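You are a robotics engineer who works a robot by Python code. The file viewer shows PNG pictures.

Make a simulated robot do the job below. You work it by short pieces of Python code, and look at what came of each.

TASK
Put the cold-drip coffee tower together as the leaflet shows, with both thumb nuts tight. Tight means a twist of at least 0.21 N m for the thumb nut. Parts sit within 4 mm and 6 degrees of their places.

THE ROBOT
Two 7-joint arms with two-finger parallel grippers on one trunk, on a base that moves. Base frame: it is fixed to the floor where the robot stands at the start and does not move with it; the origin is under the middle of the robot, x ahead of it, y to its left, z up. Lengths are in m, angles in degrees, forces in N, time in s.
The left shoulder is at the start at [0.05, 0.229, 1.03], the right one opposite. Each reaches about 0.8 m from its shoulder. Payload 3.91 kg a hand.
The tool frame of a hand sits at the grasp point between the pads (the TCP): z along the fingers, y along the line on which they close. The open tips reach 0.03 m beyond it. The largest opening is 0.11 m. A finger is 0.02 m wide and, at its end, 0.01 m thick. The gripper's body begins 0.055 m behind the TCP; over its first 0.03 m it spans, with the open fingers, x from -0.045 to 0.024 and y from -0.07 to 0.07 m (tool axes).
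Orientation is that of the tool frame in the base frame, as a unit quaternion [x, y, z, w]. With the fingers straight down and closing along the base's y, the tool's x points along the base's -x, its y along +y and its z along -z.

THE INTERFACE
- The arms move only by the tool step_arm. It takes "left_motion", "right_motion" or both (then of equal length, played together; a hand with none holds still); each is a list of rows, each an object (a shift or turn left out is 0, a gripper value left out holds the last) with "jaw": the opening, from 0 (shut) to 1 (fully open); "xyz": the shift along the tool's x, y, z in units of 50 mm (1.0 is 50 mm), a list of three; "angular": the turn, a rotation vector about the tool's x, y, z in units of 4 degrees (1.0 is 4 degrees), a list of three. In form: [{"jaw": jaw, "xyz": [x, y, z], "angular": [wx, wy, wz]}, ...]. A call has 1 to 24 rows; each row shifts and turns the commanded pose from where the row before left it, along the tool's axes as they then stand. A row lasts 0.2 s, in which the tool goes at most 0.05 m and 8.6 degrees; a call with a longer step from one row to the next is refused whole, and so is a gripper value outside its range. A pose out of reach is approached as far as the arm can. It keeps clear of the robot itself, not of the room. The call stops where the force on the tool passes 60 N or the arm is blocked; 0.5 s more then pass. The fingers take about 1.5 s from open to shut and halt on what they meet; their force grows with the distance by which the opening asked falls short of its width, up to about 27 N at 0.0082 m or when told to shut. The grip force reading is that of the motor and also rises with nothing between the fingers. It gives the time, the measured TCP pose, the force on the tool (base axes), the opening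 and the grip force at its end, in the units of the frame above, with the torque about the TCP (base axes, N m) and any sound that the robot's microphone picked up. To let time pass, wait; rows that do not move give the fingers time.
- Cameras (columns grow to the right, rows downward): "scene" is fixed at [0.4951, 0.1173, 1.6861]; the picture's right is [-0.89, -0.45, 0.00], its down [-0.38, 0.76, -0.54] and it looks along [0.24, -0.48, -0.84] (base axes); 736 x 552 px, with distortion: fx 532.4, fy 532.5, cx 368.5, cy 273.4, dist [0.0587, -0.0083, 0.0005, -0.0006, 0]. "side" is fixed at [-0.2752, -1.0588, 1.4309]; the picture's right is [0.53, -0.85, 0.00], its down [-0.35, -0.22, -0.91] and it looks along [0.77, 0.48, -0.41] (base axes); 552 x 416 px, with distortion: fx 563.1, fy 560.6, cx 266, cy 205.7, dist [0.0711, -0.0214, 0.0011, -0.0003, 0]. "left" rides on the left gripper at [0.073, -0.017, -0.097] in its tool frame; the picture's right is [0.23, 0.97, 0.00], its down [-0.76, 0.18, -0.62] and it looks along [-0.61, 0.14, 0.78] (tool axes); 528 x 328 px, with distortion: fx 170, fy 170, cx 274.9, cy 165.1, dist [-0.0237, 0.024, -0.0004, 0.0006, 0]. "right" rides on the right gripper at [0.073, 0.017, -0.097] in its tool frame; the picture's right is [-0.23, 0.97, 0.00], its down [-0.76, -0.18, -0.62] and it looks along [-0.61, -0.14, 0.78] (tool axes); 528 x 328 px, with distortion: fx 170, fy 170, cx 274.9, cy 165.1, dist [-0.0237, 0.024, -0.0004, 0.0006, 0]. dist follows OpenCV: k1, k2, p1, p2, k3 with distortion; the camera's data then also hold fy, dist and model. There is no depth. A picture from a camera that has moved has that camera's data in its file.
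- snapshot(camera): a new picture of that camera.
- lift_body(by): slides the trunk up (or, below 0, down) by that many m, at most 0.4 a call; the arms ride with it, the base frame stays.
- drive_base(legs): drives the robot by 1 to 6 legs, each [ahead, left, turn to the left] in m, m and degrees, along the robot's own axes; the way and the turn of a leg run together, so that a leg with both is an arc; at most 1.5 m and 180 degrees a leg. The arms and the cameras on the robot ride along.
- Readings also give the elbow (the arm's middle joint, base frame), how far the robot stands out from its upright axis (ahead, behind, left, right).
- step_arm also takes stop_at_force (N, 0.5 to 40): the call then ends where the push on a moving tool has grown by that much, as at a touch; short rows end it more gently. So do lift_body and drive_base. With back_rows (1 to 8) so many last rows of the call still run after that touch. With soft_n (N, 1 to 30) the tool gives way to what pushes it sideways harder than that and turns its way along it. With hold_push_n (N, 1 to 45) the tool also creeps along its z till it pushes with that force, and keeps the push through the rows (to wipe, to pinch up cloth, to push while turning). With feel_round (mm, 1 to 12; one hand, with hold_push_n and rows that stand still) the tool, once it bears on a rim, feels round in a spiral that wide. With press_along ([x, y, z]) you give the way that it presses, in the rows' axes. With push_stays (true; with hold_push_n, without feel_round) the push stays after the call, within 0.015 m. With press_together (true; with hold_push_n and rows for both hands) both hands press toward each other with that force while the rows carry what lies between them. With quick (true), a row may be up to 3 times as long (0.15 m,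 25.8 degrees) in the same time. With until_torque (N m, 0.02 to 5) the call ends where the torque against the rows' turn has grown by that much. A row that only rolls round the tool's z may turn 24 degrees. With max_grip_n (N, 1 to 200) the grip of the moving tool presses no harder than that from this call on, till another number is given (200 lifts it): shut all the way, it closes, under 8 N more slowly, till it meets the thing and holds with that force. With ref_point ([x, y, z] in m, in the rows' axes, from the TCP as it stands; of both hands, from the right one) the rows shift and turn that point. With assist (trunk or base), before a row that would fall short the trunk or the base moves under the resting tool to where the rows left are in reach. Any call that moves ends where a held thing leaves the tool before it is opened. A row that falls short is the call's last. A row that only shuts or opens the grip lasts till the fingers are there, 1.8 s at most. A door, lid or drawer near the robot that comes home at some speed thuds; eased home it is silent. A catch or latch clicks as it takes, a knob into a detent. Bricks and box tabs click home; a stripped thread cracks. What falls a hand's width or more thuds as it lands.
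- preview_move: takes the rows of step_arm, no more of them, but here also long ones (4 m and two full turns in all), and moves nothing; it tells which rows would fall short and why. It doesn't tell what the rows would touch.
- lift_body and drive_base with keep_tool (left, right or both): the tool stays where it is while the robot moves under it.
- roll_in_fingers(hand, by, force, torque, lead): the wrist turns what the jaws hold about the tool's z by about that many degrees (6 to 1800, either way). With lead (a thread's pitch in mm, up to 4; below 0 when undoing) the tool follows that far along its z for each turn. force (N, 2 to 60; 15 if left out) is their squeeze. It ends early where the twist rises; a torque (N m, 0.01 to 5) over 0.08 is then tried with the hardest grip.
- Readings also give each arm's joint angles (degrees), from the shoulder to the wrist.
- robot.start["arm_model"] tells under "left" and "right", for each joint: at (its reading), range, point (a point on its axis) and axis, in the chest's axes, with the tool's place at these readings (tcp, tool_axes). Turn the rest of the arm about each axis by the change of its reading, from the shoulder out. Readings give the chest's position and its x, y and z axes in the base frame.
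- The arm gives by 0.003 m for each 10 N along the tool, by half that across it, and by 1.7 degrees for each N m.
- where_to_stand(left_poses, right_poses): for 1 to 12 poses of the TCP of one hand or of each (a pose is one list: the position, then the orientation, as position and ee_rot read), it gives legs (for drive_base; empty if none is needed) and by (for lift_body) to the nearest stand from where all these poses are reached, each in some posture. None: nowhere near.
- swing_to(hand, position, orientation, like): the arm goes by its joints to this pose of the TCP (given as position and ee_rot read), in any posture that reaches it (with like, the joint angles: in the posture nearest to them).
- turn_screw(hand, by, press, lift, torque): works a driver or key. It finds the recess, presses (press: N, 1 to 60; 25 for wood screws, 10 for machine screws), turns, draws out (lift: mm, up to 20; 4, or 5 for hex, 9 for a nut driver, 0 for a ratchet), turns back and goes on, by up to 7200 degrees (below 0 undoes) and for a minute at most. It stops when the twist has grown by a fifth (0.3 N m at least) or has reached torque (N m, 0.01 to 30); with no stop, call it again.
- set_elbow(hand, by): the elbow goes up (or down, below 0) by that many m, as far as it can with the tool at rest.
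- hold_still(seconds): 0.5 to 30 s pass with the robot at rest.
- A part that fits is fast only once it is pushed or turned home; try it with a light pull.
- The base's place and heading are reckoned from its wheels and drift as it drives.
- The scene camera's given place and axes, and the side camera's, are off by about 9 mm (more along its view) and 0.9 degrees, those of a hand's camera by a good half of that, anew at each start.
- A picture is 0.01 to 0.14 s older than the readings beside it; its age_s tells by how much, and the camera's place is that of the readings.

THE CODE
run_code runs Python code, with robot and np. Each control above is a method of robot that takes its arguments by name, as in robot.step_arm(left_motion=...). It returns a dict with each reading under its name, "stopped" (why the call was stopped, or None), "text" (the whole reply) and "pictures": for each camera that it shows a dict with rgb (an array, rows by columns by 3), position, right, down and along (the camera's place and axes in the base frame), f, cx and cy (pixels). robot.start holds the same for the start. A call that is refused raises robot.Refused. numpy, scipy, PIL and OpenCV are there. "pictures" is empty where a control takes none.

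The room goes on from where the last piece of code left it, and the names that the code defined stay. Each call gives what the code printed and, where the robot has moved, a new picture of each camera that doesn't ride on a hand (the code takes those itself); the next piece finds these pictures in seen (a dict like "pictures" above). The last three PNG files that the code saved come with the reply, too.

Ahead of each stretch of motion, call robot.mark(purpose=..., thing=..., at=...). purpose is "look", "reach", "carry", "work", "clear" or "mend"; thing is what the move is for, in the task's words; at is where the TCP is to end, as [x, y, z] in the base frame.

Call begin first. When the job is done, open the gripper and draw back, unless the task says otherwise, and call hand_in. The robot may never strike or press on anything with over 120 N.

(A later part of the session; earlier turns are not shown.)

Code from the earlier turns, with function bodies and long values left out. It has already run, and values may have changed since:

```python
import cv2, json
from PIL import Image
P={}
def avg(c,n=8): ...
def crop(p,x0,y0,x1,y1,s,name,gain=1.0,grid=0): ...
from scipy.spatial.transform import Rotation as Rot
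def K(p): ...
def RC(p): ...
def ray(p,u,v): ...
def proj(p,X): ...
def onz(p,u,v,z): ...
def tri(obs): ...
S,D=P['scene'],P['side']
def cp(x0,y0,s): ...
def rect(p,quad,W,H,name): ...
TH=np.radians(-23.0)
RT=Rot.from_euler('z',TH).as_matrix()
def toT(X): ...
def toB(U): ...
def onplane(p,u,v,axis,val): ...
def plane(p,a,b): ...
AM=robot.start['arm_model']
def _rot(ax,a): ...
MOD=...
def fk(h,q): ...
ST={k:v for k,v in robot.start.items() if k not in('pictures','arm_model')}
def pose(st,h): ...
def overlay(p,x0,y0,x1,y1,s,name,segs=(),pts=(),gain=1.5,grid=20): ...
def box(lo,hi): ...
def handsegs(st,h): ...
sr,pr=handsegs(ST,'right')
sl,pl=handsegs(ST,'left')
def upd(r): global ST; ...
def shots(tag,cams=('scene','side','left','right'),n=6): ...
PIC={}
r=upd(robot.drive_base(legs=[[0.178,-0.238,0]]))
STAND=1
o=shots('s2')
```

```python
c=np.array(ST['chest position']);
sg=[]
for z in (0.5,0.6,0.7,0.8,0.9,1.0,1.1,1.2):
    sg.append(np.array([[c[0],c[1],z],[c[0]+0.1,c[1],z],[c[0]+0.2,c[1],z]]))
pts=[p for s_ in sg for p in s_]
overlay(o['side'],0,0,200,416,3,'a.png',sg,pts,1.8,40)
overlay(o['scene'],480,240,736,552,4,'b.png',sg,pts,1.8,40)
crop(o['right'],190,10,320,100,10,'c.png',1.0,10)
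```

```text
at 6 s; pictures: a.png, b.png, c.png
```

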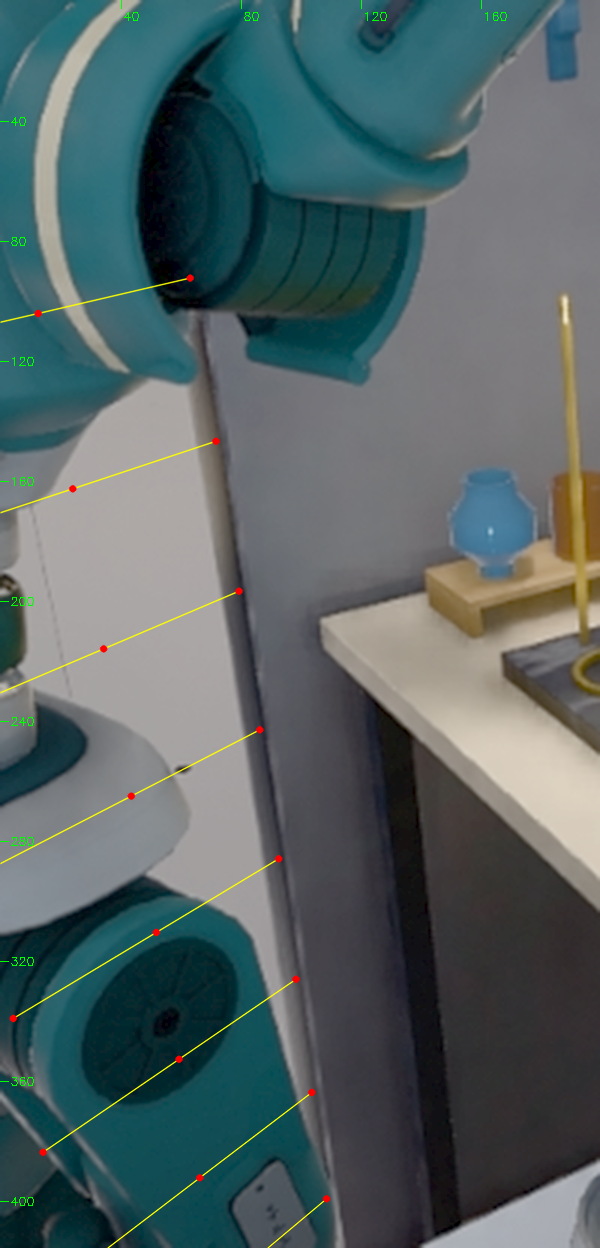

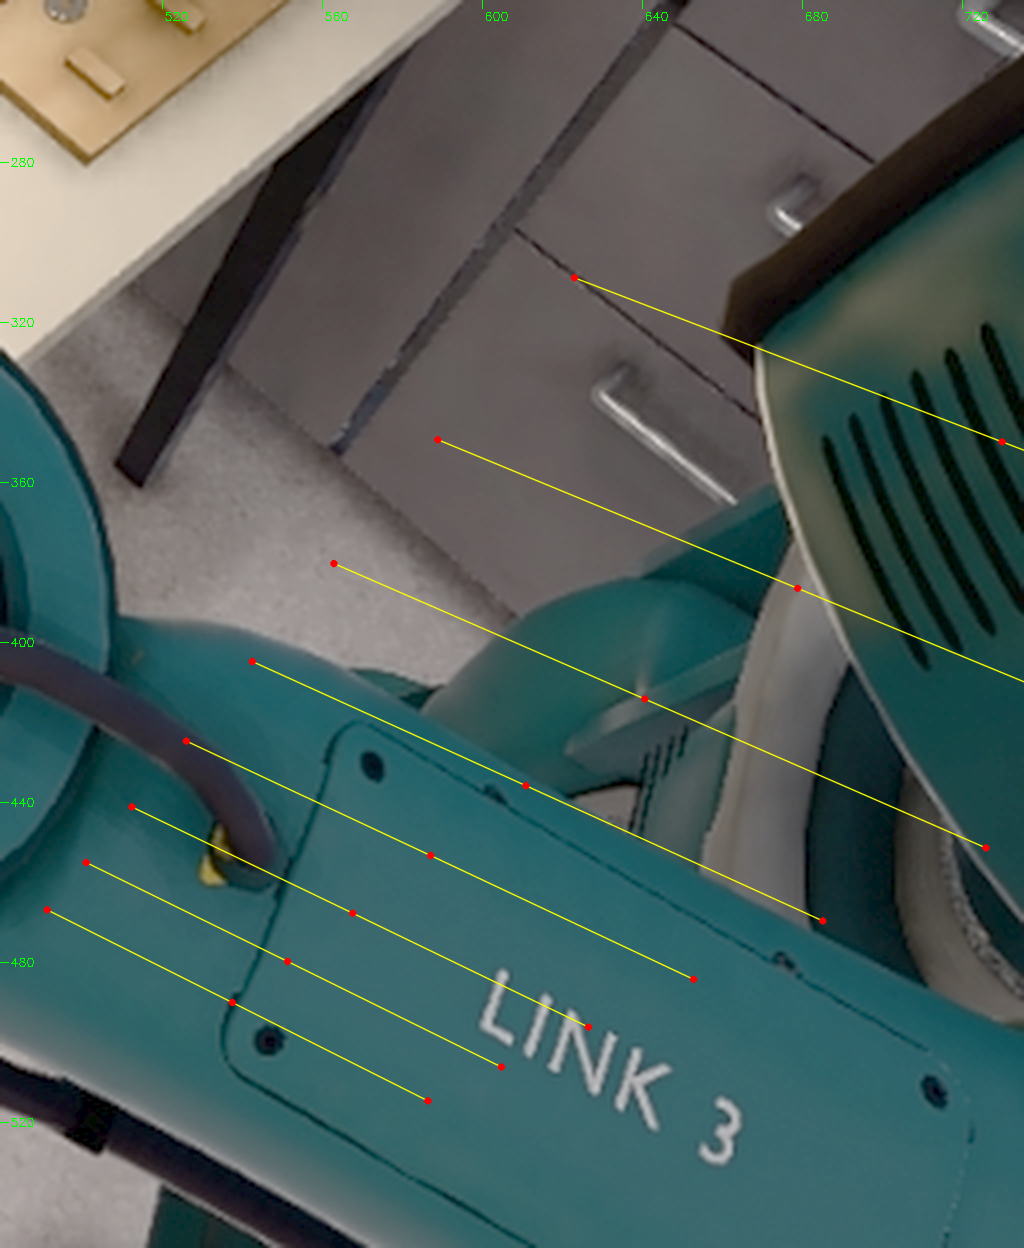

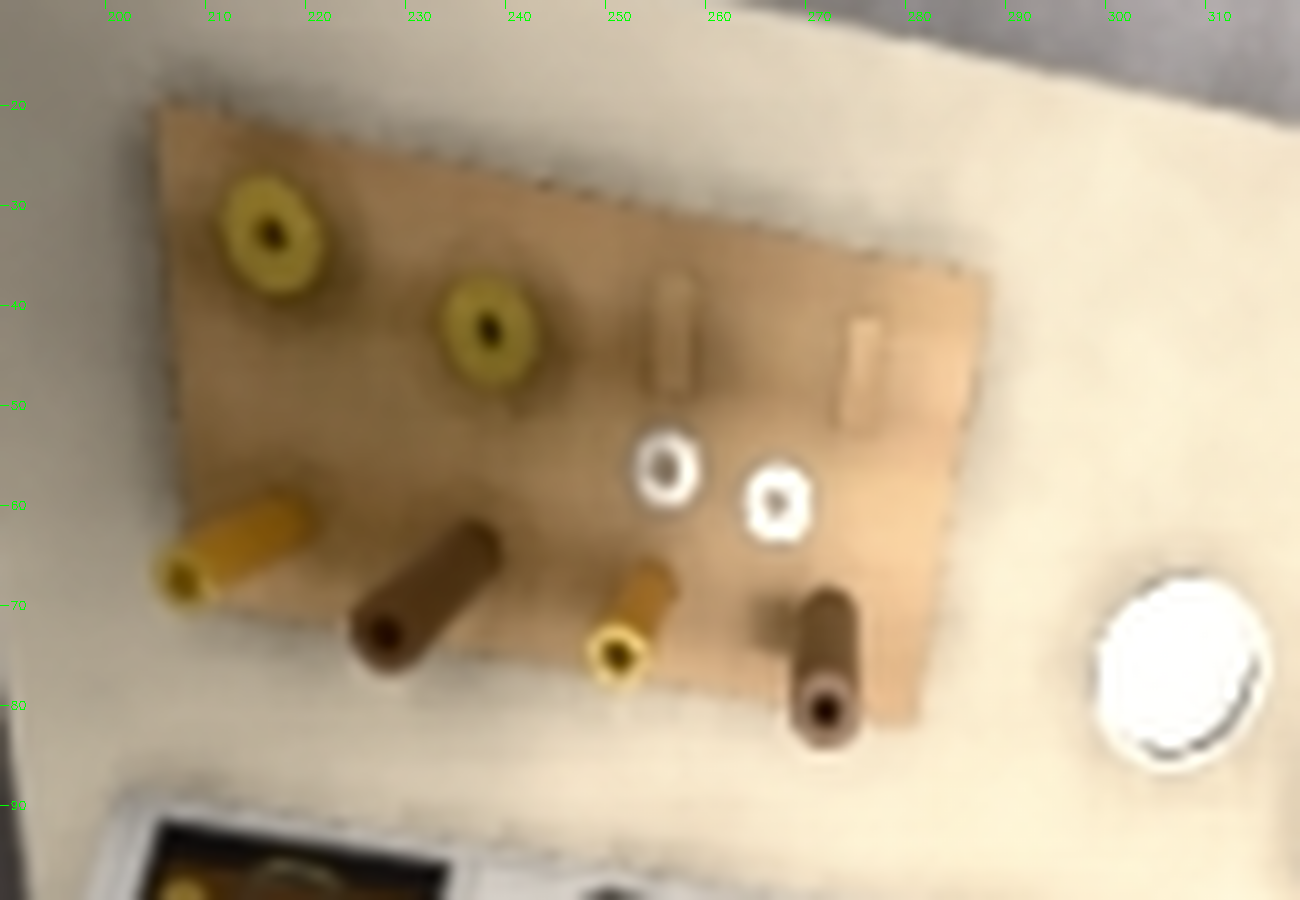

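```python
c=np.array(ST['chest position']); c[2]=0
for nm,(X,Y) in {'round top':(640,577),'round left':(430,715),'plate tip':(570,748),'plate2':(645,560),'plate2b':(775,487),'small':(370,672),'bottom':(160,1200)}.items():
    print(nm,[ (onz(o['scene'],480+X/4,240+Y/4,z)-c).round(3) for z in (0.1,0.2,0.3,0.5)])
for nm,(X,Y) in {'hipdisc':(165,1023),'thigh front':(325,1200),'thigh top':(250,935),'cover':(190,815)}.items():
    oo,d=ray(o['side'],X/3,Y/3)
    print(nm,[(oo+d*(c[1]+y-oo[1])/d[1]-c).round(3) for y in (-0.05,-0.08,-0.11)])
def rows_to(p0,R0,p1,R1,n=1):
    out=[];rv=Rot.from_matrix(R0.T@R1).as_rotvec()/n;R=R0.copy()
    for i in range(n):
        out.append({'xyz':list(R.T@(p1-p0)/n/.05),'angular':list(np.degrees(rv)/4)});R=R@Rot.from_rotvec(rv).as_matrix()
    return out
p0,R0=pose(ST,'right')
for tgt in [(0.15,-0.1,0.8),(0.12,-0.1,0.9),(0.2,0,0.7)]:
    print(robot.preview_move(right_motion=rows_to(p0,R0,c+tgt,R0,8))['text'])
crop(o['scene'],440,330,736,552,4,'b.png',2.2,40)
```

```text
round top [array([-0.163, -0.558,  0.1  ]), array([-0.133, -0.501,  0.2  ]), array([-0.102, -0.443,  0.3  ]), array([-0.042, -0.328,  0.5  ])]
round left [array([-0.047, -0.379,  0.1  ]), array([-0.024, -0.333,  0.2  ]), array([-0.002, -0.287,  0.3  ]), array([ 0.044, -0.194,  0.5  ])]
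plate tip [array([-0.143, -0.401,  0.1  ]), array([-0.114, -0.354,  0.2  ]), array([-0.086, -0.306,  0.3  ]), array([-0.028, -0.211,  0.5  ])]
plate2 [array([-0.163, -0.574,  0.1  ]), array([-0.133, -0.515,  0.2  ]), array([-0.103, -0.457,  0.3  ]), array([-0.043, -0.34 ,  0.5  ])]
plate2b [array([-0.24 , -0.681,  0.1  ]), array([-0.205, -0.615,  0.2  ]), array([-0.17, -0.55,  0.3 ]), array([-0.1 , -0.42,  0.5 ])]
small [array([ 0.   , -0.391,  0.1  ]), array([ 0.02 , -0.344,  0.2  ]), array([ 0.04 , -0.297,  0.3  ]), array([ 0.08 , -0.203,  0.5  ])]
bottom [array([0.034, 0.021, 0.1  ]), array([0.051, 0.042, 0.2  ]), array([0.069, 0.063, 0.3  ]), array([0.105, 0.105, 0.5  ])]
hipdisc [array([ 0.062, -0.05 ,  0.773]), array([ 0.042, -0.08 ,  0.799]), array([ 0.022, -0.11 ,  0.824])]
thigh front [array([ 0.16 , -0.05 ,  0.554]), array([ 0.136, -0.08 ,  0.588]), array([ 0.112, -0.11 ,  0.622])]
thigh top [array([ 0.131, -0.05 ,  0.796]), array([ 0.109, -0.08 ,  0.82 ]), array([ 0.086, -0.11 ,  0.845])]
cover [array([ 0.103, -0.05 ,  0.899]), array([ 0.081, -0.08 ,  0.92 ]), array([ 0.059, -0.11 ,  0.941])]
right hand would fall short: row 4, 5, 6, 7, 8 (row 4: joint 4 at its end (1 is at the shoulder); short by 0.03 m and 0.0 degrees; no clear posture reaches the last pose from here; it does with the base -0.071 m ahead and 0.071 to the left; with assist the robot looks for a place from which the rows are in reach)
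right hand would fall short: row 4, 5, 6, 7, 8 (row 4: joint 4 at its end (1 is at the shoulder); short by 0.038 m and 0.0 degrees; no clear posture reaches the last pose from here; it does with the base -0.1 m ahead and 0.0 to the left; with assist the robot looks for a place from which the rows are in reach)
right hand would fall short: row 5, 6, 7, 8 (row 5: joint 1, 2 at its end (1 is at the shoulder); short by 0.071 m and 0.0 degrees; another posture of the arm reaches the last pose; with assist the robot looks for a place from which the rows are in reach)
at 6 s; pictures: scene, side, b.png
```

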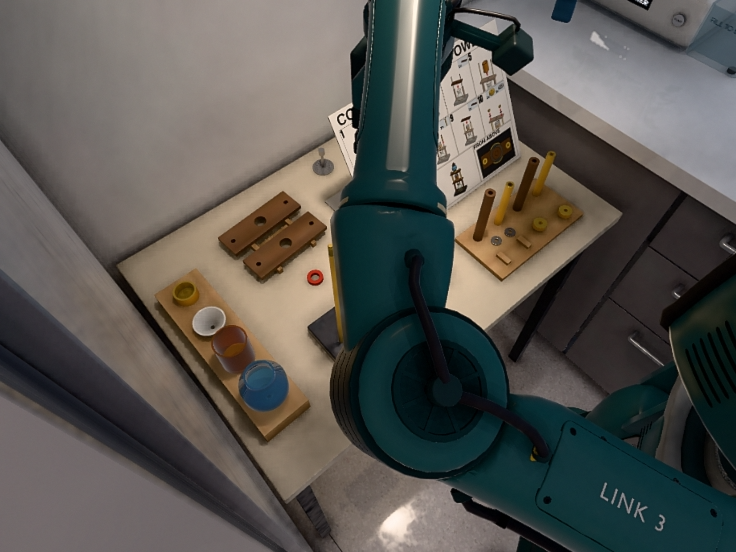

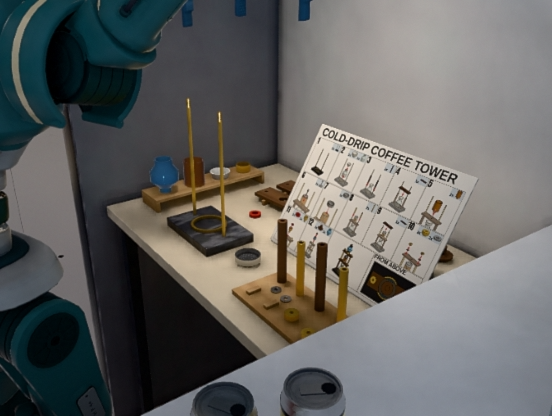

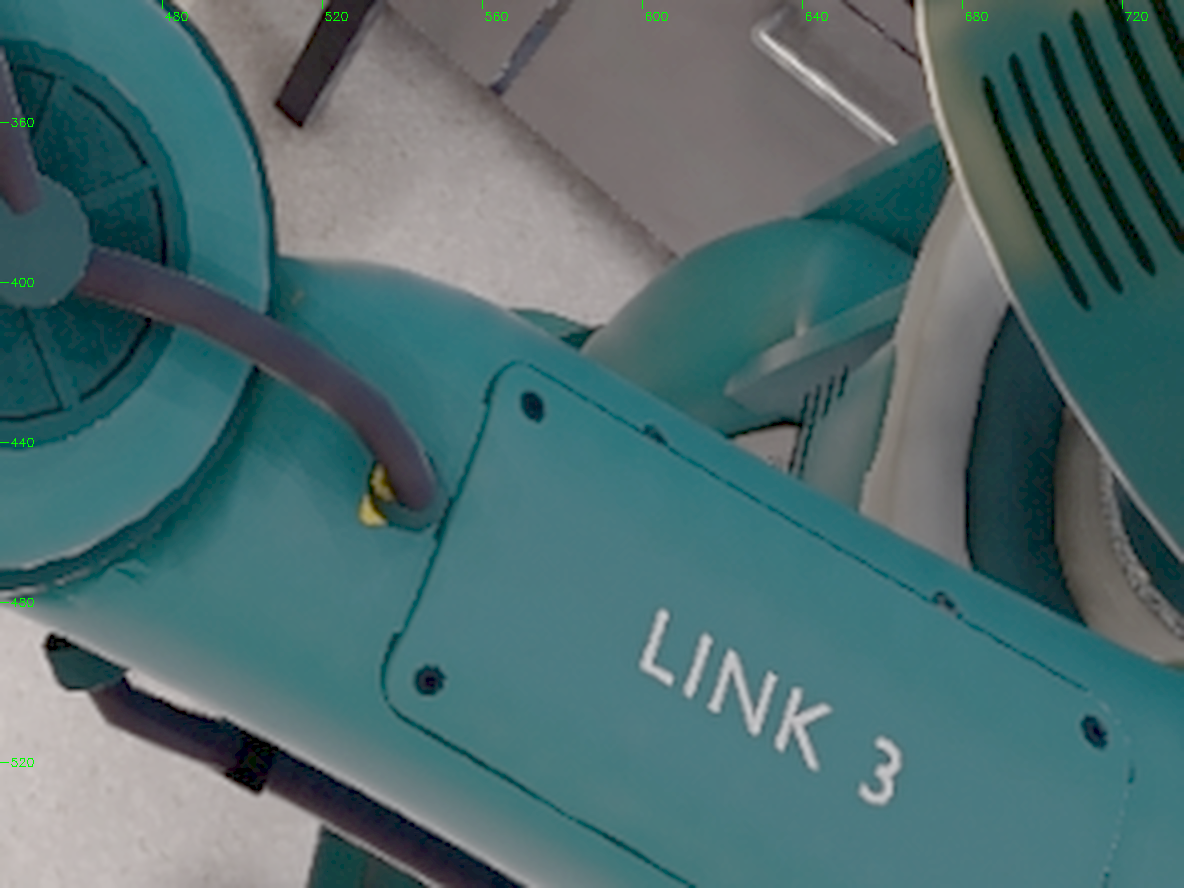

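```python
def Ry(a): c,s=np.cos(a),np.sin(a); return np.array([[c,0,s],[0,1,0],[-s,0,c]])
def Rx(a): c,s=np.cos(a),np.sin(a); return np.array([[1,0,0],[0,c,-s],[0,s,c]])
def Rz(a): c,s=np.cos(a),np.sin(a); return np.array([[c,-s,0],[s,c,0],[0,0,1]])
F0=np.diag([-1,1,-1.]); RNG=MOD['left']['rng']; SG={'left':1,'right':-1}
def FK(h,q):
    s=SG[h];q=np.radians(q);Sh=np.array([.05,.229*s,0])
    R1=Ry(-q[0]);R2=R1@Rx(s*q[1]);R3=R2@Rz(s*q[2]);E=Sh+R3@[.02,0,-.31];R4=R3@Ry(-q[3]);W=E+R4@[-.02,0,-.30]
    R5=R4@Rz(s*q[4]);R6=R5@Ry(-q[5]);R7=R6@Rz(s*q[6]);R=R7@F0
    return dict(p=W+R[:,2]*.19,R=R,S=Sh,E=E,W=W,E0=Sh+R3@[0,0,-.31],a4=R3[:,1],a6=R5[:,1],F=E+R4@[-.02,0,-.09],
      ax=np.array([[0,-1,0],s*R1[:,0],s*R2[:,2],-R3[:,1],s*R4[:,2],-R5[:,1],s*R6[:,2]]))
_q4=np.radians(np.linspace(8,144,600));_d=np.array([np.linalg.norm(np.array([.02,0,-.31])+Ry(-a)@[-.02,0,-.3]) for a in _q4])
def wrap(a): return (a+180)%360-180
def IK(h,p,R,sw):
    # chest frame; sw: 0 elbow down, 90 out, 180 up
    s=SG[h];Sh=np.array([.05,.229*s,0]);W=p-R[:,2]*.19;w=W-Sh;d=np.linalg.norm(w)
    if d>_d[0] or d<_d[-1]: return []
    q4=np.interp(-d,-_d,_q4);wl=np.array([.02,0,-.31])+Ry(-q4)@[-.02,0,-.3];a=wl/np.linalg.norm(wl)
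    b=np.cross(a,[0,1,0]);b*=-np.sign(b@(Ry(-q4)@[0,0,-1.]-np.array([0,0,-1.])));
    n=w/d;dn=np.array([0,0,-1.])+n*n[2];dn/=np.linalg.norm(dn);ou=np.cross(n,dn)*s
    e=dn*np.cos(np.radians(sw))+ou*np.sin(np.radians(sw))
    Rs=np.array([n,e,np.cross(n,e)]).T@np.array([a,b,np.cross(a,b)])
    Rw=(Rs@Ry(-q4)).T@R@F0
    z=Rs[:,2];out=[]
    for br in(0,1):
        b2=np.arcsin(np.clip(-z[1],-1,1)); a1=np.arctan2(z[0],z[2])
        if br: b2=np.pi-b2 if s*b2>0 else -np.pi-b2; a1+=np.pi
        M=(Ry(a1)@Rx(b2)).T@Rs; c3=np.arctan2(M[1,0],M[0,0])
        for wb in(1,-1):
            q6=wb*np.arccos(np.clip(Rw[2,2],-1,1)); c5=np.arctan2(-wb*Rw[1,2],-wb*Rw[0,2]); M=(Rz(c5)@Ry(-q6)).T@Rw; c7=np.arctan2(M[1,0],M[0,0])
            q=wrap(np.degrees([-a1,s*b2,s*c3,q4,s*c5,q6,s*c7]))
            if np.all(q>=RNG[:,0]) and np.all(q<=RNG[:,1]): out.append(q)
    return out
def swivel(h,q):
    f=FK(h,q);n=f['W']-f['S'];n/=np.linalg.norm(n);dn=np.array([0,0,-1.])+n*n[2];dn/=np.linalg.norm(dn);ou=np.cross(n,dn)*SG[h];e=f['E']-f['S']
    return np.degrees(np.arctan2(e@ou,e@dn))
for h in('left','right'):
    q=ST[h+'_joint angles'];f=FK(h,q);print(h,f['p']+ST['chest position'],ST[h+'_position'],swivel(h,q));print(IK(h,f['p'],f['R'],swivel(h,q)),q)
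def ORI(az,t,cam='out',roll=0):
    az,t=np.radians([az,t]);z=np.array([np.sin(t)*np.cos(az),np.sin(t)*np.sin(az),-np.cos(t)]);x=np.array([np.cos(t)*np.cos(az),np.cos(t)*np.sin(az),np.sin(t)])
    if cam=='in': x=-x
    return np.array([x,np.cross(z,x),z]).T@Rz(np.radians(roll))
def sdbox(X,lo,hi):
    d=np.maximum(np.array(lo)-X,X-np.array(hi));return np.linalg.norm(np.maximum(d,0),axis=1)+np.minimum(d.max(1),0)
def sdcyl(X,u,v,r,z0,z1):
    d=np.stack([np.hypot(X[:,0]-u,X[:,1]-v)-r,np.maximum(z0-X[:,2],X[:,2]-z1)],1);return np.linalg.norm(np.maximum(d,0),axis=1)+np.minimum(d.max(1),0)
LA=np.arctan2(.398-.249,1.058-.797)
OBS={'table':('b',(0,-.877,.76),(.58,0,.797)),'wall':('b',(.59,-3,0),(2,3,3)),'fridge':('b',(-.055,.018,0),(1,1,2)),'counter':('b',(-2,-2,0),(.6,-.885,.94)),'appl':('b',(-2,-2,0),(.6,-1.08,1.3)),
'leaflet':('l',),'rodL':('c',.148,-.2255,.004,.8,1.115),'rodR':('c',.148,-.366,.004,.8,1.115),'base':('b',(.085,-.396,.79),(.21,-.199,.817)),
'rack':('b',(.08,-.115,.79),(.445,-.03,.833)),'blue':('c',.143,-.0705,.039,.83,.927),'amber':('c',.233,-.0694,.028,.83,.904),'funnel':('c',.318,-.068,.029,.83,.85),'valve':('c',.398,-.067,.021,.83,.853),
'br1':('c',.1526,-.5875,.009,.8,.944),'ye1':('c',.1527,-.648,.007,.8,.922),'br2':('c',.1524,-.708,.009,.8,.944),'ye2':('c',.152,-.768,.007,.8,.922),'sieve':('c',.1496,-.4645,.029,.79,.816),
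'n1':('c',.0893,-.7026,.013,.8,.821),'n2':('c',.0766,-.7667,.013,.8,.821),'sh1':('b',(.356,-.368,.8),(.408,-.188,.82)),'sh2':('b',(.42,-.368,.8),(.472,-.188,.82)),'filter':('c',.513,-.47,.01,.79,.855),'lid':('c',.511,-.715,.028,.79,.835),'carafe':('c',.51,-.59,.036,.79,.895)}
def sd(X,ob):
    if ob[0]=='b': return sdbox(X,ob[1],ob[2])
    if ob[0]=='c': return sdcyl(X,*ob[1:])
    Y=(X-[.249,0,.797])@Ry(LA); return sdbox(Y,(0,-.838,0),(.004,-.413,.302))
def gridbox(lo,hi,st=.012):
    a=[np.linspace(l,h_,max(2,int(np.ceil((h_-l)/st))+1)) for l,h_ in zip(lo,hi)];G=np.stack(np.meshgrid(*a),-1).reshape(-1,3)
    return G[np.any((G==np.array(lo))|(G==np.array(hi)),1)]
_HP={}
def handpts(h,op):
    k=(h,round(op,3))
    if k not in _HP:
        s=-SG[h];L=[gridbox((-.021,-.06,-.105),(.024,.06,-.055)),gridbox((-.046,-.02,-.11),(-.02,.02,-.065)),gridbox((.066,min(.0,s*.038),-.128),(.104,max(.0,s*.038),-.085)),gridbox((.03,-.008+s*.008,-.135),(.07,.008+s*.008,-.105))]
        for g in(1,-1):
            L+=[gridbox((-.01,op/2,.005),(.01,op/2+.01,.03),.008)*[1,g,1],gridbox((-.011,op/2,-.055),(.011,op/2+.015,.005),.011)*[1,g,1]]
        _HP[k]=np.vstack(L)
    return _HP[k]
def chestT(stand): return np.array([stand[0],stand[1],stand[3]]),Rz(np.radians(stand[2]))
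def armpts(h,q,cT,op=.08):
    f=FK(h,q);c,Rc=cT;L=[];r=[]
    def cap(a,b,r0,r1,n): t=np.linspace(0,1,n)[:,None];L.append(a+(b-a)*t);r.append(r0+(r1-r0)*t[:,0])
    cap(f['S'],f['E0'],.06,.052,7);cap(f['E']-f['a4']*.02,f['E']+f['a4']*.02,.062,.062,3);cap(f['F'],f['W'],.045,.036,12)
    cap(f['W']-f['a6']*.02,f['W']+f['a6']*.02,.043,.043,3);cap(f['W'],f['W']+f['R'][:,2]*.08,.038,.039,5)
    na=sum(len(x) for x in L)
    H=handpts(h,op)@f['R'].T+f['p'];L.append(H);r.append(np.zeros(len(H)))
    return np.vstack(L),np.concatenate(r),na
def clear(h,q,cT,op=.08,skip=(),part='all'):
    X,r,na=armpts(h,q,cT,op);best=(9,'')
    if part!='hand':
        d=np.minimum(sdbox(X[7:],(-.08,-.13,-.1),(.10,.13,.1))-.05,np.minimum(sdcyl(X[7:],0,0,.115,-.6,0),sdcyl(X[7:],0,0,.13,0,.45)))-r[7:];best=(d.min(),'self')
    X=X@cT[1].T+cT[0]
    if part=='arm': X,r=X[:na],r[:na]
    if part=='hand': X,r=X[na:],r[na:]
    for k,ob in OBS.items():
        if k in skip: continue
        d=(sd(X,ob)-r).min()
        if d<best[0]: best=(d,k)
    return round(float(best[0]),3),best[1]
def handclear(h,U,R,op,skip=()):
    X=handpts(h,op)@R.T+U; W=np.array([U-R[:,2]*t for t in(.11,.13,.15,.17,.19)]);X=np.vstack([X,W]);r=np.r_[np.zeros(len(X)-5),.039,.039,.039,.045,.052]
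    return sorted([(round(float((sd(X,ob)-r).min()),3),k) for k,ob in OBS.items() if k not in skip])[:3]
def options(h,U,R,stand,op=.08,skip=(),sws=range(0,181,15)):
    cT=chestT(stand);p=cT[1].T@(np.array(U)-cT[0]);Rl=cT[1].T@R;out=[]
    for sw in sws:
        for q in IK(h,p,Rl,sw):
            out.append((sw,q,float(np.minimum(q-RNG[:,0],RNG[:,1]-q).min()),clear(h,q,cT,op,skip,'arm')))
    return out
def show(opts,mj=5,mc=0.005):
    for sw,q,m,c_ in opts:
        if m>mj and c_[0]>mc: print('  sw',sw,np.round(q).astype(int),'jm',round(m),c_)
for stand in [(-.17,-.45,23,1.28)]:
  for az,t,cam in [(0,15,'in'),(0,15,'out'),(0,25,'out'),(90,0,'out'),(-90,0,'out')]:
    U=np.array([.51,-.59,.895]);R=ORI(az,t,cam);print(stand,az,t,cam,handclear('right',U,R,.08,['carafe']));show(options('right',U,R,stand,skip=['carafe']))
crop(PIC['s1_scene'],0,0,736,552,1.5,'a.png',1.5,40)
```

```text
left [ 0.6407 -0.2373  1.3051] [0.6414, -0.2374, 1.3049] 89.90845724100062
[array([ 110.2   ,    8.    ,  -78.    ,   71.4999,  -74.7   ,  109.8   , -111.8   ]), array([ 110.2   ,    8.    ,  -78.    ,   71.4999,  105.3   , -109.8   ,   68.2   ])] [110.2, 8.0, -78.0, 71.5, -74.7, 109.8, -111.8]
right [ 0.5573 -0.5424  1.344 ] [0.5581, -0.5429, 1.343] 114.85658829898509
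[array([ 165.8,   47.9, -142.9,  100.1,  -46.7,   96.9, -147.9]), array([ 165.8,   47.9, -142.9,  100.1,  133.3,  -96.9,   32.1]), array([ -14.2,  132.1,   37.1,  100.1,  -46.7,   96.9, -147.9]), array([-14.2, 132.1,  37.1, 100.1, 133.3, -96.9,  32.1])] [-14.2, 132.1, 37.1, 100.1, -46.7, 96.9, -147.9]
(-0.17, -0.45, 23, 1.28) 0 15 in [(0.01, 'leaflet'), (0.052, 'wall'), (0.055, 'lid')]
(-0.17, -0.45, 23, 1.28) 0 15 out [(0.002, 'wall'), (0.01, 'leaflet'), (0.055, 'lid')]
(-0.17, -0.45, 23, 1.28) 0 25 out [(-0.023, 'leaflet'), (0.022, 'wall'), (0.055, 'lid')]
(-0.17, -0.45, 23, 1.28) 90 0 out [(0.02, 'wall'), (0.059, 'leaflet'), (0.068, 'table')]
  sw 75 [  60   36  -65   44 -111   77  -63] jm 38 (0.011, 'leaflet')
  sw 75 [ 60  36 -65  44  69 -77 117] jm 38 (0.011, 'leaflet')
  sw 90 [ 67  38 -83  44 -98  72 -61] jm 42 (0.022, 'leaflet')
  sw 90 [ 67  38 -83  44  82 -72 119] jm 42 (0.022, 'leaflet')
  sw 105 [  74   38 -101   44  -84   66  -61] jm 42 (0.027, 'wall')
  sw 105 [  74   38 -101   44   96  -66  119] jm 42 (0.027, 'wall')
  sw 120 [  80   36 -119   44  -69   61  -62] jm 28 (0.028, 'wall')
  sw 120 [  80   36 -119   44  111  -61  118] jm 28 (0.028, 'wall')
  sw 135 [  85   33 -136   44  -54   56  -66] jm 11 (0.029, 'wall')
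  sw 135 [  85   33 -136   44  126  -56  114] jm 11 (0.029, 'wall')
(-0.17, -0.45, 23, 1.28) -90 0 out [(0.02, 'wall'), (0.059, 'leaflet'), (0.068, 'table')]
  sw 75 [  60   36  -65   44 -111   77  117] jm 38 (0.011, 'leaflet')
  sw 75 [ 60  36 -65  44  69 -77 -63] jm 38 (0.011, 'leaflet')
  sw 90 [ 67  38 -83  44 -98  72 119] jm 42 (0.022, 'leaflet')
  sw 90 [ 67  38 -83  44  82 -72 -61] jm 42 (0.022, 'leaflet')
  sw 105 [  74   38 -101   44  -84   66  119] jm 42 (0.027, 'wall')
  sw 105 [  74   38 -101   44   96  -66  -61] jm 42 (0.027, 'wall')
  sw 120 [  80   36 -119   44  -69   61  118] jm 28 (0.028, 'wall')
  sw 120 [  80   36 -119   44  111  -61  -62] jm 28 (0.028, 'wall')
  sw 135 [  85   33 -136   44  -54   56  114] jm 11 (0.029, 'wall')
  sw 135 [  85   33 -136   44  126  -56  -66] jm 11 (0.029, 'wall')
at 6 s; pictures: a.png
```

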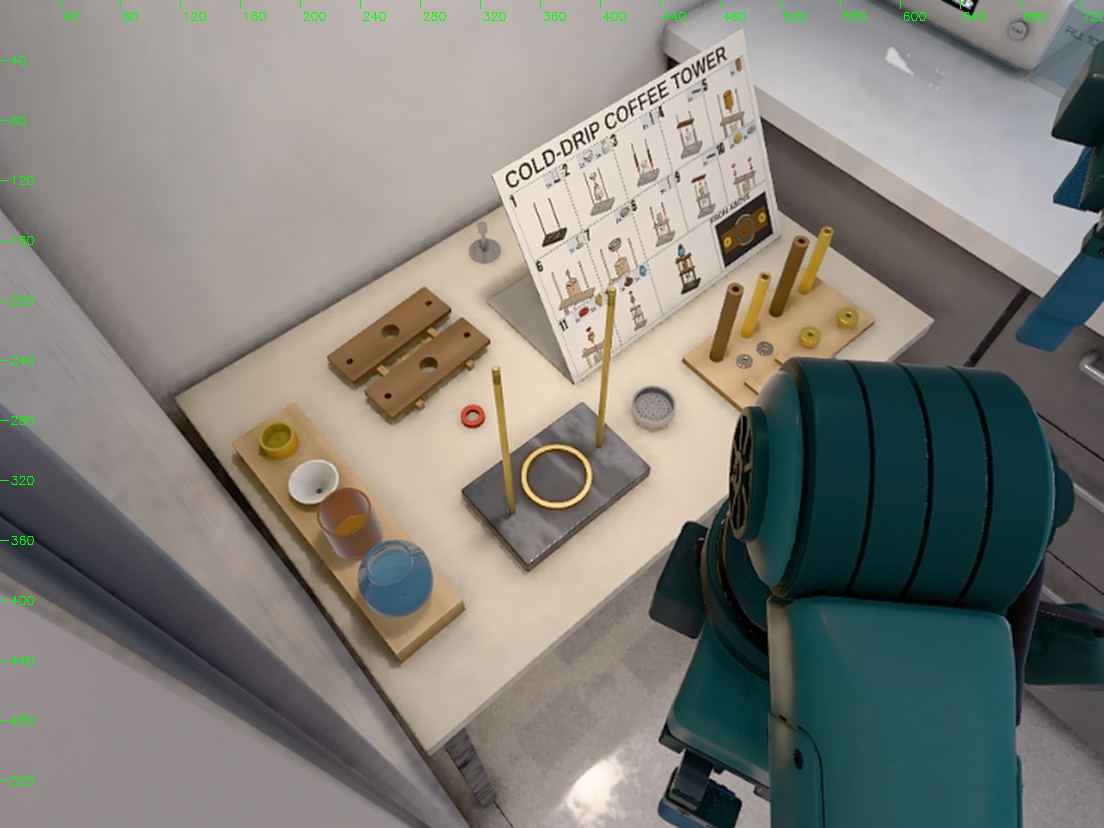

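```python
def curstand():
    c=toT(ST['chest position']);a=np.array(ST['chest axes']);return (c[0],c[1],ST['robot x, y, heading'][2]-np.degrees(TH),c[2])
print(curstand())
N=(-.16,-.47,15,1.278)
print('carafe');U=np.array([.51,-.59,.905])
for az in(90,-90): 
    print(az);show(options('right',U,ORI(az,0),N,skip=['carafe']))
print('funnel');U=np.array([.318,-.068,.866])
for R in(ORI(-90,0),ORI(90,10,'in')):
    print(handclear('left',U,R,.07,['funnel','rack']));show(options('left',U,R,N,skip=['funnel']))
print('carafe place')
for az in range(-180,180,30): print(az,handclear('right',np.array([.148,-.296,.925]),ORI(az,0),.06,['base']))
for st in [N,(-.25,-.5,10,1.278),(-.32,-.52,0,1.278)]:
    print(st);show(options('right',np.array([.148,-.296,.925]),ORI(30,0),st))
```

```text
(np.float64(-0.34888490830076657), np.float64(-0.4474937773421724), np.float64(23.1), np.float64(1.2779))
carafe
90
  sw 45 [  60   16  -41   31 -137   84  -70] jm 27 (0.007, 'leaflet')
  sw 45 [ 60  16 -41  31  43 -84 110] jm 29 (0.007, 'leaflet')
  sw 60 [  64   19  -56   31 -123   81  -67] jm 29 (0.014, 'leaflet')
  sw 60 [ 64  19 -56  31  57 -81 113] jm 29 (0.014, 'leaflet')
  sw 75 [  67   21  -72   31 -109   77  -65] jm 29 (0.022, 'leaflet')
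  sw 75 [ 67  21 -72  31  71 -77 115] jm 29 (0.022, 'leaflet')
  sw 90 [ 72  21 -88  31 -95  73 -64] jm 29 (0.028, 'wall')
  sw 90 [ 72  21 -88  31  85 -73 116] jm 29 (0.028, 'wall')
  sw 105 [  76   21 -104   31  -81   69  -64] jm 29 (0.028, 'wall')
  sw 105 [  76   21 -104   31   99  -69  116] jm 29 (0.028, 'wall')
  sw 120 [  80   19 -120   31  -66   65  -66] jm 27 (0.029, 'wall')
  sw 120 [  80   19 -120   31  114  -65  114] jm 27 (0.029, 'wall')
  sw 135 [  83   17 -135   31  -50   61  -68] jm 12 (0.03, 'wall')
  sw 135 [  83   17 -135   31  130  -61  112] jm 12 (0.03, 'wall')
-90
  sw 45 [  60   16  -41   31 -137   84  110] jm 27 (0.007, 'leaflet')
  sw 45 [ 60  16 -41  31  43 -84 -70] jm 29 (0.007, 'leaflet')
  sw 60 [  64   19  -56   31 -123   81  113] jm 29 (0.014, 'leaflet')
  sw 60 [ 64  19 -56  31  57 -81 -67] jm 29 (0.014, 'leaflet')
  sw 75 [  67   21  -72   31 -109   77  115] jm 29 (0.022, 'leaflet')
  sw 75 [ 67  21 -72  31  71 -77 -65] jm 29 (0.022, 'leaflet')
  sw 90 [ 72  21 -88  31 -95  73 116] jm 29 (0.028, 'wall')
  sw 90 [ 72  21 -88  31  85 -73 -64] jm 29 (0.028, 'wall')
  sw 105 [  76   21 -104   31  -81   69  116] jm 29 (0.028, 'wall')
  sw 105 [  76   21 -104   31   99  -69  -64] jm 29 (0.028, 'wall')
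  sw 120 [  80   19 -120   31  -66   65  114] jm 27 (0.029, 'wall')
  sw 120 [  80   19 -120   31  114  -65  -66] jm 27 (0.029, 'wall')
  sw 135 [  83   17 -135   31  -50   61  112] jm 12 (0.03, 'wall')
  sw 135 [  83   17 -135   31  130  -61  -68] jm 12 (0.03, 'wall')
funnel
[(0.007, 'amber'), (0.012, 'valve'), (0.034, 'fridge')]
  sw 0 [ 40   3   3  54   0 -94  71] jm 21 (0.024, 'fridge')
  sw 15 [ 41   9 -10  54  14 -93  78] jm 22 (0.023, 'fridge')
  sw 30 [  43   16  -24   54 -153   91  -96] jm 11 (0.023, 'fridge')
  sw 30 [ 43  16 -24  54  27 -91  84] jm 24 (0.023, 'fridge')
  sw 45 [  47   21  -39   54 -139   87  -90] jm 25 (0.022, 'fridge')
  sw 45 [ 47  21 -39  54  41 -87  90] jm 28 (0.022, 'fridge')
[(0.007, 'amber'), (0.012, 'valve'), (0.038, 'table')]
  sw 0 [ 38   0   0  57 -10 -92  74] jm 23 (0.027, 'rodL')
  sw 15 [ 39   7 -13  57   4 -93  81] jm 22 (0.051, 'rodL')
  sw 30 [ 41  14 -27  57  17 -91  88] jm 24 (0.053, 'amber')
  sw 45 [  45   20  -41   57 -150   89  -85] jm 14 (0.03, 'fridge')
  sw 45 [ 45  20 -41  57  30 -89  95] jm 26 (0.03, 'fridge')
  sw 60 [  51   24  -57   57 -137   84  -79] jm 27 (0.011, 'fridge')
  sw 60 [ 51  24 -57  57  43 -84 101] jm 31 (0.011, 'fridge')
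  sw 135 [  87   20 -139   57  -73   51  -70] jm 8 (0.014, 'fridge')
  sw 135 [  87   20 -139   57  107  -51  110] jm 8 (0.014, 'fridge')
carafe place
-180 [(0.006, 'rodR'), (0.007, 'rodL'), (0.098, 'table')]
-150 [(0.007, 'rodR'), (0.01, 'rodL'), (0.098, 'table')]
-120 [(0.014, 'rodL'), (0.014, 'rodR'), (0.098, 'table')]
-90 [(-0.004, 'rodR'), (0.014, 'rodL'), (0.098, 'table')]
-60 [(0.002, 'rodR'), (0.014, 'rodL'), (0.098, 'table')]
-30 [(0.007, 'rodR'), (0.01, 'rodL'), (0.098, 'table')]
0 [(0.006, 'rodR'), (0.007, 'rodL'), (0.098, 'table')]
30 [(0.007, 'rodL'), (0.01, 'rodR'), (0.098, 'table')]
60 [(0.014, 'rodL'), (0.014, 'rodR'), (0.098, 'table')]
90 [(-0.004, 'rodL'), (0.014, 'rodR'), (0.098, 'table')]
120 [(0.002, 'rodL'), (0.014, 'rodR'), (0.098, 'table')]
150 [(0.007, 'rodL'), (0.01, 'rodR'), (0.098, 'table')]
(-0.16, -0.47, 15, 1.278)
  sw 135 [ 102  -17 -134   90  -72   44   79] jm 6 (0.012, 'rodR')
  sw 135 [ 102  -17 -134   90  108  -44 -101] jm 6 (0.012, 'rodR')
(-0.25, -0.5, 10, 1.278)
(-0.32, -0.52, 0, 1.278)
at 6 s; pictures: none, as the robot has not moved
```

```python
def T2B(U,R): return toB(U),RT@R
def quat(R): return [float(x) for x in Rot.from_matrix(R).as_quat()]
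def L_(v): return [round(float(x),5) for x in v]
def jpath(h,q0,q1,stand,op=.11,n=16,skip=()):
    cT=chestT(stand)
    for t in np.linspace(0,1,n):
        q=np.array(q0)+(np.array(q1)-q0)*t;f=FK(h,q);print(round(t,2),(cT[1]@f['p']+cT[0]).round(3),(cT[1]@f['E']+cT[0]).round(2),f['R'][:,2].round(2),clear(h,q,cT,op,skip))
opts=options('right',np.array([.47,-.60,1.2]),ORI(90,10),N,sws=[105])
for o_ in opts: print(o_)
q1=[o_[1] for o_ in opts if o_[1][5]>0 and o_[1][1]<90][0]
jpath('right',ST['right_joint angles'],q1,curstand(),n=11)
```

```text
(105, array([ 113.6596,   40.0862, -112.2085,   65.142 ,  -63.104 ,   85.8388,  -53.3122]), 29.161248465533163, (0.065, 'wall'))
(105, array([ 113.6596,   40.0862, -112.2085,   65.142 ,  116.896 ,  -85.8388,  126.6878]), 29.16124846553315, (0.065, 'wall'))
0.0 [ 0.118 -0.581  1.344] [-0.06 -0.82  1.48] [ 0. -0. -1.] (0.177, 'self')
0.1 [ 0.144 -0.657  1.345] [-0.09 -0.87  1.45] [ 0.09  0.13 -0.99] (0.187, 'appl')
0.2 [ 0.16  -0.718  1.321] [-0.11 -0.9   1.41] [ 0.17  0.27 -0.95] (0.134, 'appl')
0.3 [ 0.176 -0.75   1.277] [-0.11 -0.92  1.35] [ 0.22  0.41 -0.89] (0.099, 'appl')
0.4 [ 0.194 -0.747  1.227] [-0.09 -0.92  1.31] [ 0.23  0.53 -0.82] (0.096, 'appl')
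0.5 [ 0.214 -0.714  1.183] [-0.06 -0.91  1.27] [ 0.19  0.62 -0.76] (0.107, 'appl')
0.6 [ 0.232 -0.66   1.154] [-0.02 -0.88  1.25] [ 0.12  0.66 -0.74] (0.133, 'leaflet')
0.7 [ 0.247 -0.599  1.141] [ 0.02 -0.84  1.25] [ 0.04  0.64 -0.76] (0.11, 'leaflet')
0.8 [ 0.259 -0.544  1.144] [ 0.05 -0.8   1.27] [-0.02  0.56 -0.83] (0.098, 'leaflet')
0.9 [ 0.273 -0.505  1.162] [ 0.07 -0.76  1.32] [-0.02  0.39 -0.92] (0.094, 'leaflet')
1.0 [ 0.293 -0.487  1.2  ] [ 0.07 -0.72  1.37] [ 0.04  0.17 -0.98] (0.117, 'leaflet')
at 6 s; pictures: none, as the robot has not moved
```

```python
def chestB(): return np.array(ST['chest position']),np.array(ST['chest axes']).T
def brief(r,hs=('left','right')):
    print('t',r.get('time_s'),'stopped:',r['stopped'])
    for h in hs:
        p,R=pose(ST,h);q=ST[h+'_joint angles']
        print(' ',h,'T',W_(p).round(4),'z',(RW()@R)[:,2].round(3),'x',(RW()@R)[:,0].round(3),'F',ST[h+'_force'],'M',ST[h+'_ft_torque'],'w',ST[h+'_gripper_width'],'g',ST[h+'_gripper_force'],'q',q,'sw',round(swivel(h,q)))
    known=('time_s','left_','right_','trunk travel','robot x','stands out','chest ')
    for l in r['text'].split('\n'):
        if not l.startswith(known): print('  >',l)
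# stand corrections: world(table frame) = Rz(dyaw)@toT(p)+d
COR={0:np.zeros(3),1:np.zeros(3)}
def RW(k=None): k=STAND if k is None else k; return Rz(COR[k][2])@RT.T
def W_(p,k=None):
    k=STAND if k is None else k; c=COR[k]; return (toT(p)-[.15,-.3,0])@Rz(c[2]).T+[.15+c[0],-.3+c[1],0]
def B_(U,k=None):
    k=STAND if k is None else k; c=COR[k]; return toB((np.array(U,float)-[.15+c[0],-.3+c[1],0])@Rz(c[2])+[.15,-.3,0])
c,Rc=chestB();f=FK('right',q1);p=c+Rc@f['p'];R=Rc@f['R']
robot.mark(purpose='reach',thing='carafe',at=L_(p))
r=upd(robot.swing_to(hand='right',position=L_(p),orientation=quat(R),like=L_(q1)));brief(r)
o=shots('s3')
crop(o['right'],0,0,528,328,2.5,'a.png',1.5,40)
```

```text
t 10.9 stopped: None
  left T [ 0.0732 -0.268   1.3059] z [ 0.  0. -1.] x [-0.921 -0.391  0.   ] F [-0.3, 0.7, -0.6] M [-0.03, -0.01, 0.03] w 0.1102 g 0.0 q [110.7, 8.0, -78.5, 71.2, -74.2, 109.6, -112.0] sw 91
  right T [ 0.2927 -0.4877  1.1991] z [-0.025  0.174 -0.984] x [-0.138  0.975  0.176] F [0.0, 0.4, 0.1] M [0.01, -0.03, -0.03] w 0.1099 g 0.1 q [111.7, 40.6, -108.3, 64.9, -65.5, 87.4, -52.8] sw 102
at 11 s; pictures: scene, side, a.png
```

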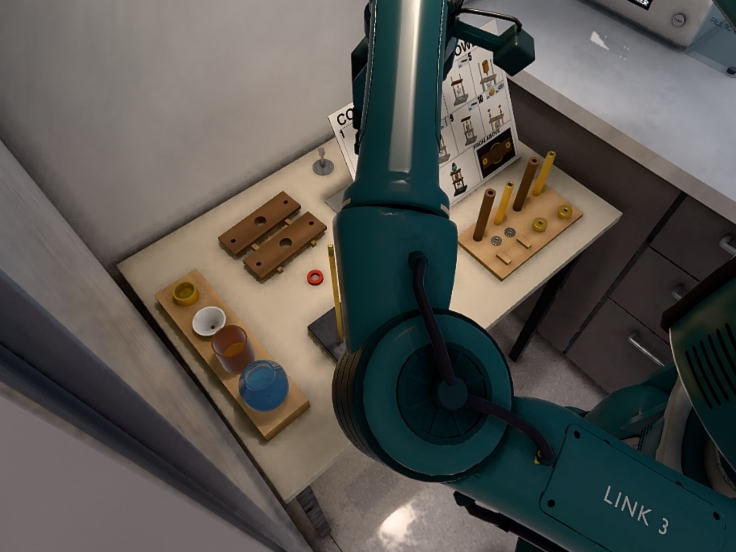

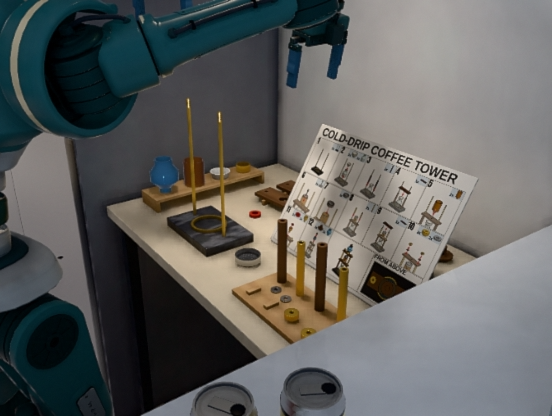

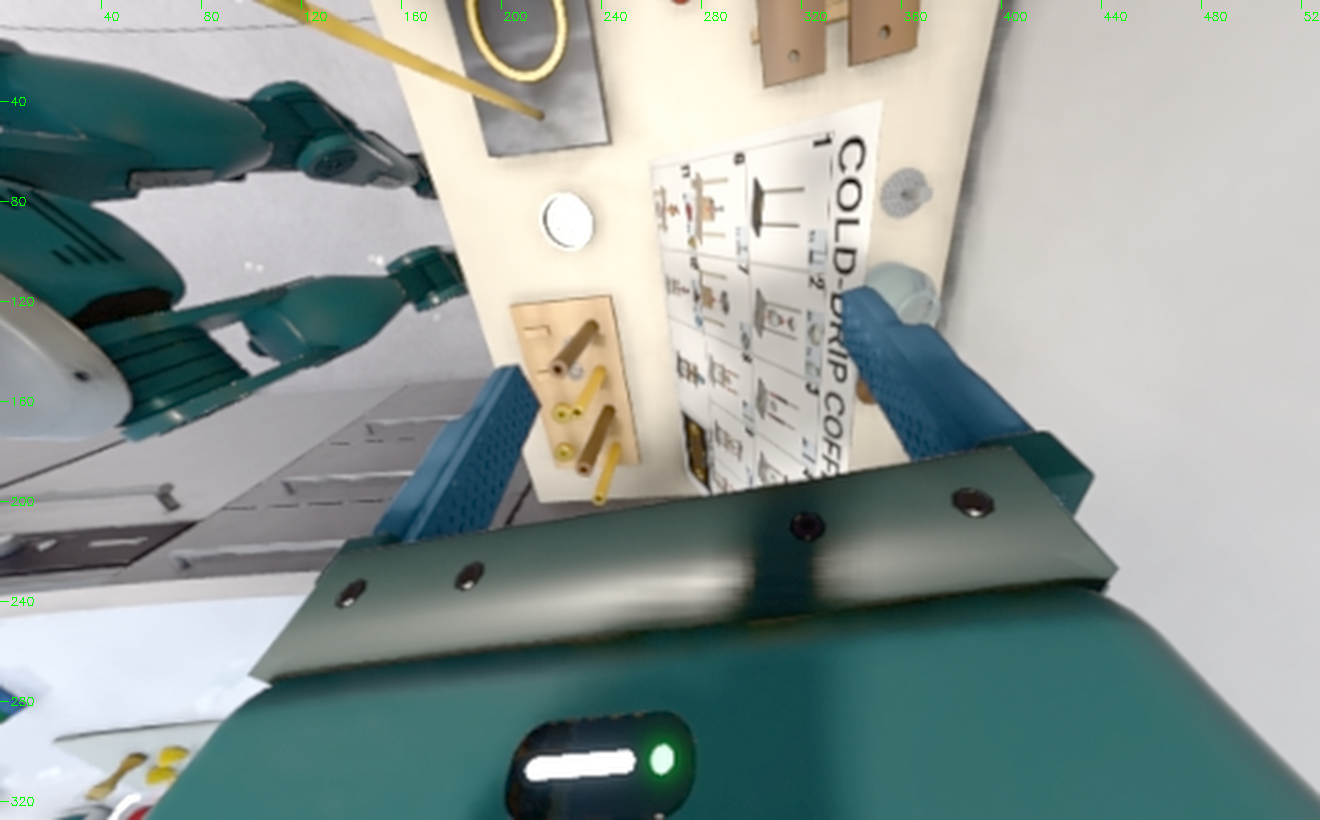

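```python
c,Rc=chestB();c0=c*[1,1,0];p=o['right']
for nm,(X,Y) in {'plate hip':(128,438),'plate mid':(250,385),'plate knee':(345,345),'hip dark':(165,300),'cover front':(130,400),'Lthigh':(200,110),'Lknee':(300,90),'Rfoot':(440,270)}.items():
    print(nm,[(onz(p,X/2.5,Y/2.5,z)-c0).round(3) for z in (0.05,0.45,0.7,0.8,0.9)])
# outer plate front edge as a line from side and right views
n1,o1=plane(p,(140/2.5,438/2.5),(345/2.5,347/2.5)); n2,o2=plane(o['side'],(250/3,935/3),(325/3,1200/3))
for z in(.6,.7,.8,.85):
    print(z,np.linalg.solve([n1,n2,[0,0,1]],[n1@o1,n2@o2,z])-c0)
print('filter',toT(onz(p,905/2.5,192/2.5,.8)),'carafe foot',toT(onz(p,895/2.5,295/2.5,.81)))
crop(p,320,50,400,180,9,'a.png',.8,10)
crop(p,0,0,200,200,5,'b.png',1.6,20)
```

```text
plate hip [array([-1.624, -0.007,  0.05 ]), array([-0.914, -0.081,  0.45 ]), array([-0.471, -0.127,  0.7  ]), array([-0.294, -0.146,  0.8  ]), array([-0.116, -0.164,  0.9  ])]
plate mid [array([-1.046, -0.059,  0.05 ]), array([-0.52 , -0.116,  0.45 ]), array([-0.192, -0.152,  0.7  ]), array([-0.06 , -0.167,  0.8  ]), array([ 0.071, -0.181,  0.9  ])]
plate knee [array([-0.634, -0.107,  0.05 ]), array([-0.239, -0.149,  0.45 ]), array([ 0.007, -0.176,  0.7  ]), array([ 0.106, -0.186,  0.8  ]), array([ 0.205, -0.197,  0.9  ])]
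hip dark [array([-1.003,  0.237,  0.05 ]), array([-0.491,  0.085,  0.45 ]), array([-0.171, -0.009,  0.7  ]), array([-0.043, -0.047,  0.8  ]), array([ 0.085, -0.085,  0.9  ])]
cover front [array([-1.456,  0.081,  0.05 ]), array([-0.8  , -0.021,  0.45 ]), array([-0.39 , -0.084,  0.7  ]), array([-0.226, -0.11 ,  0.8  ]), array([-0.062, -0.135,  0.9  ])]
Lthigh [array([-0.439,  0.469,  0.05 ]), array([-0.107,  0.244,  0.45 ]), array([0.101, 0.103, 0.7  ]), array([0.185, 0.047, 0.8  ]), array([ 0.268, -0.01 ,  0.9  ])]
Lknee [array([-0.186,  0.391,  0.05 ]), array([0.066, 0.19 , 0.45 ]), array([0.224, 0.065, 0.7  ]), array([0.287, 0.015, 0.8  ]), array([ 0.35 , -0.035,  0.9  ])]
Rfoot [array([-0.186, -0.077,  0.05 ]), array([ 0.066, -0.129,  0.45 ]), array([ 0.224, -0.161,  0.7  ]), array([ 0.287, -0.174,  0.8  ]), array([ 0.35 , -0.187,  0.9  ])]
0.6 [ 0.0681 -0.1827  0.6   ]
0.7 [ 0.0562 -0.1826  0.7   ]
0.8 [ 0.0444 -0.1826  0.8   ]
0.85 [ 0.0384 -0.1825  0.85  ]
filter [ 0.5082 -0.4592  0.8   ] carafe foot [ 0.5092 -0.5639  0.81  ]
at 11 s; pictures: a.png, b.png
```

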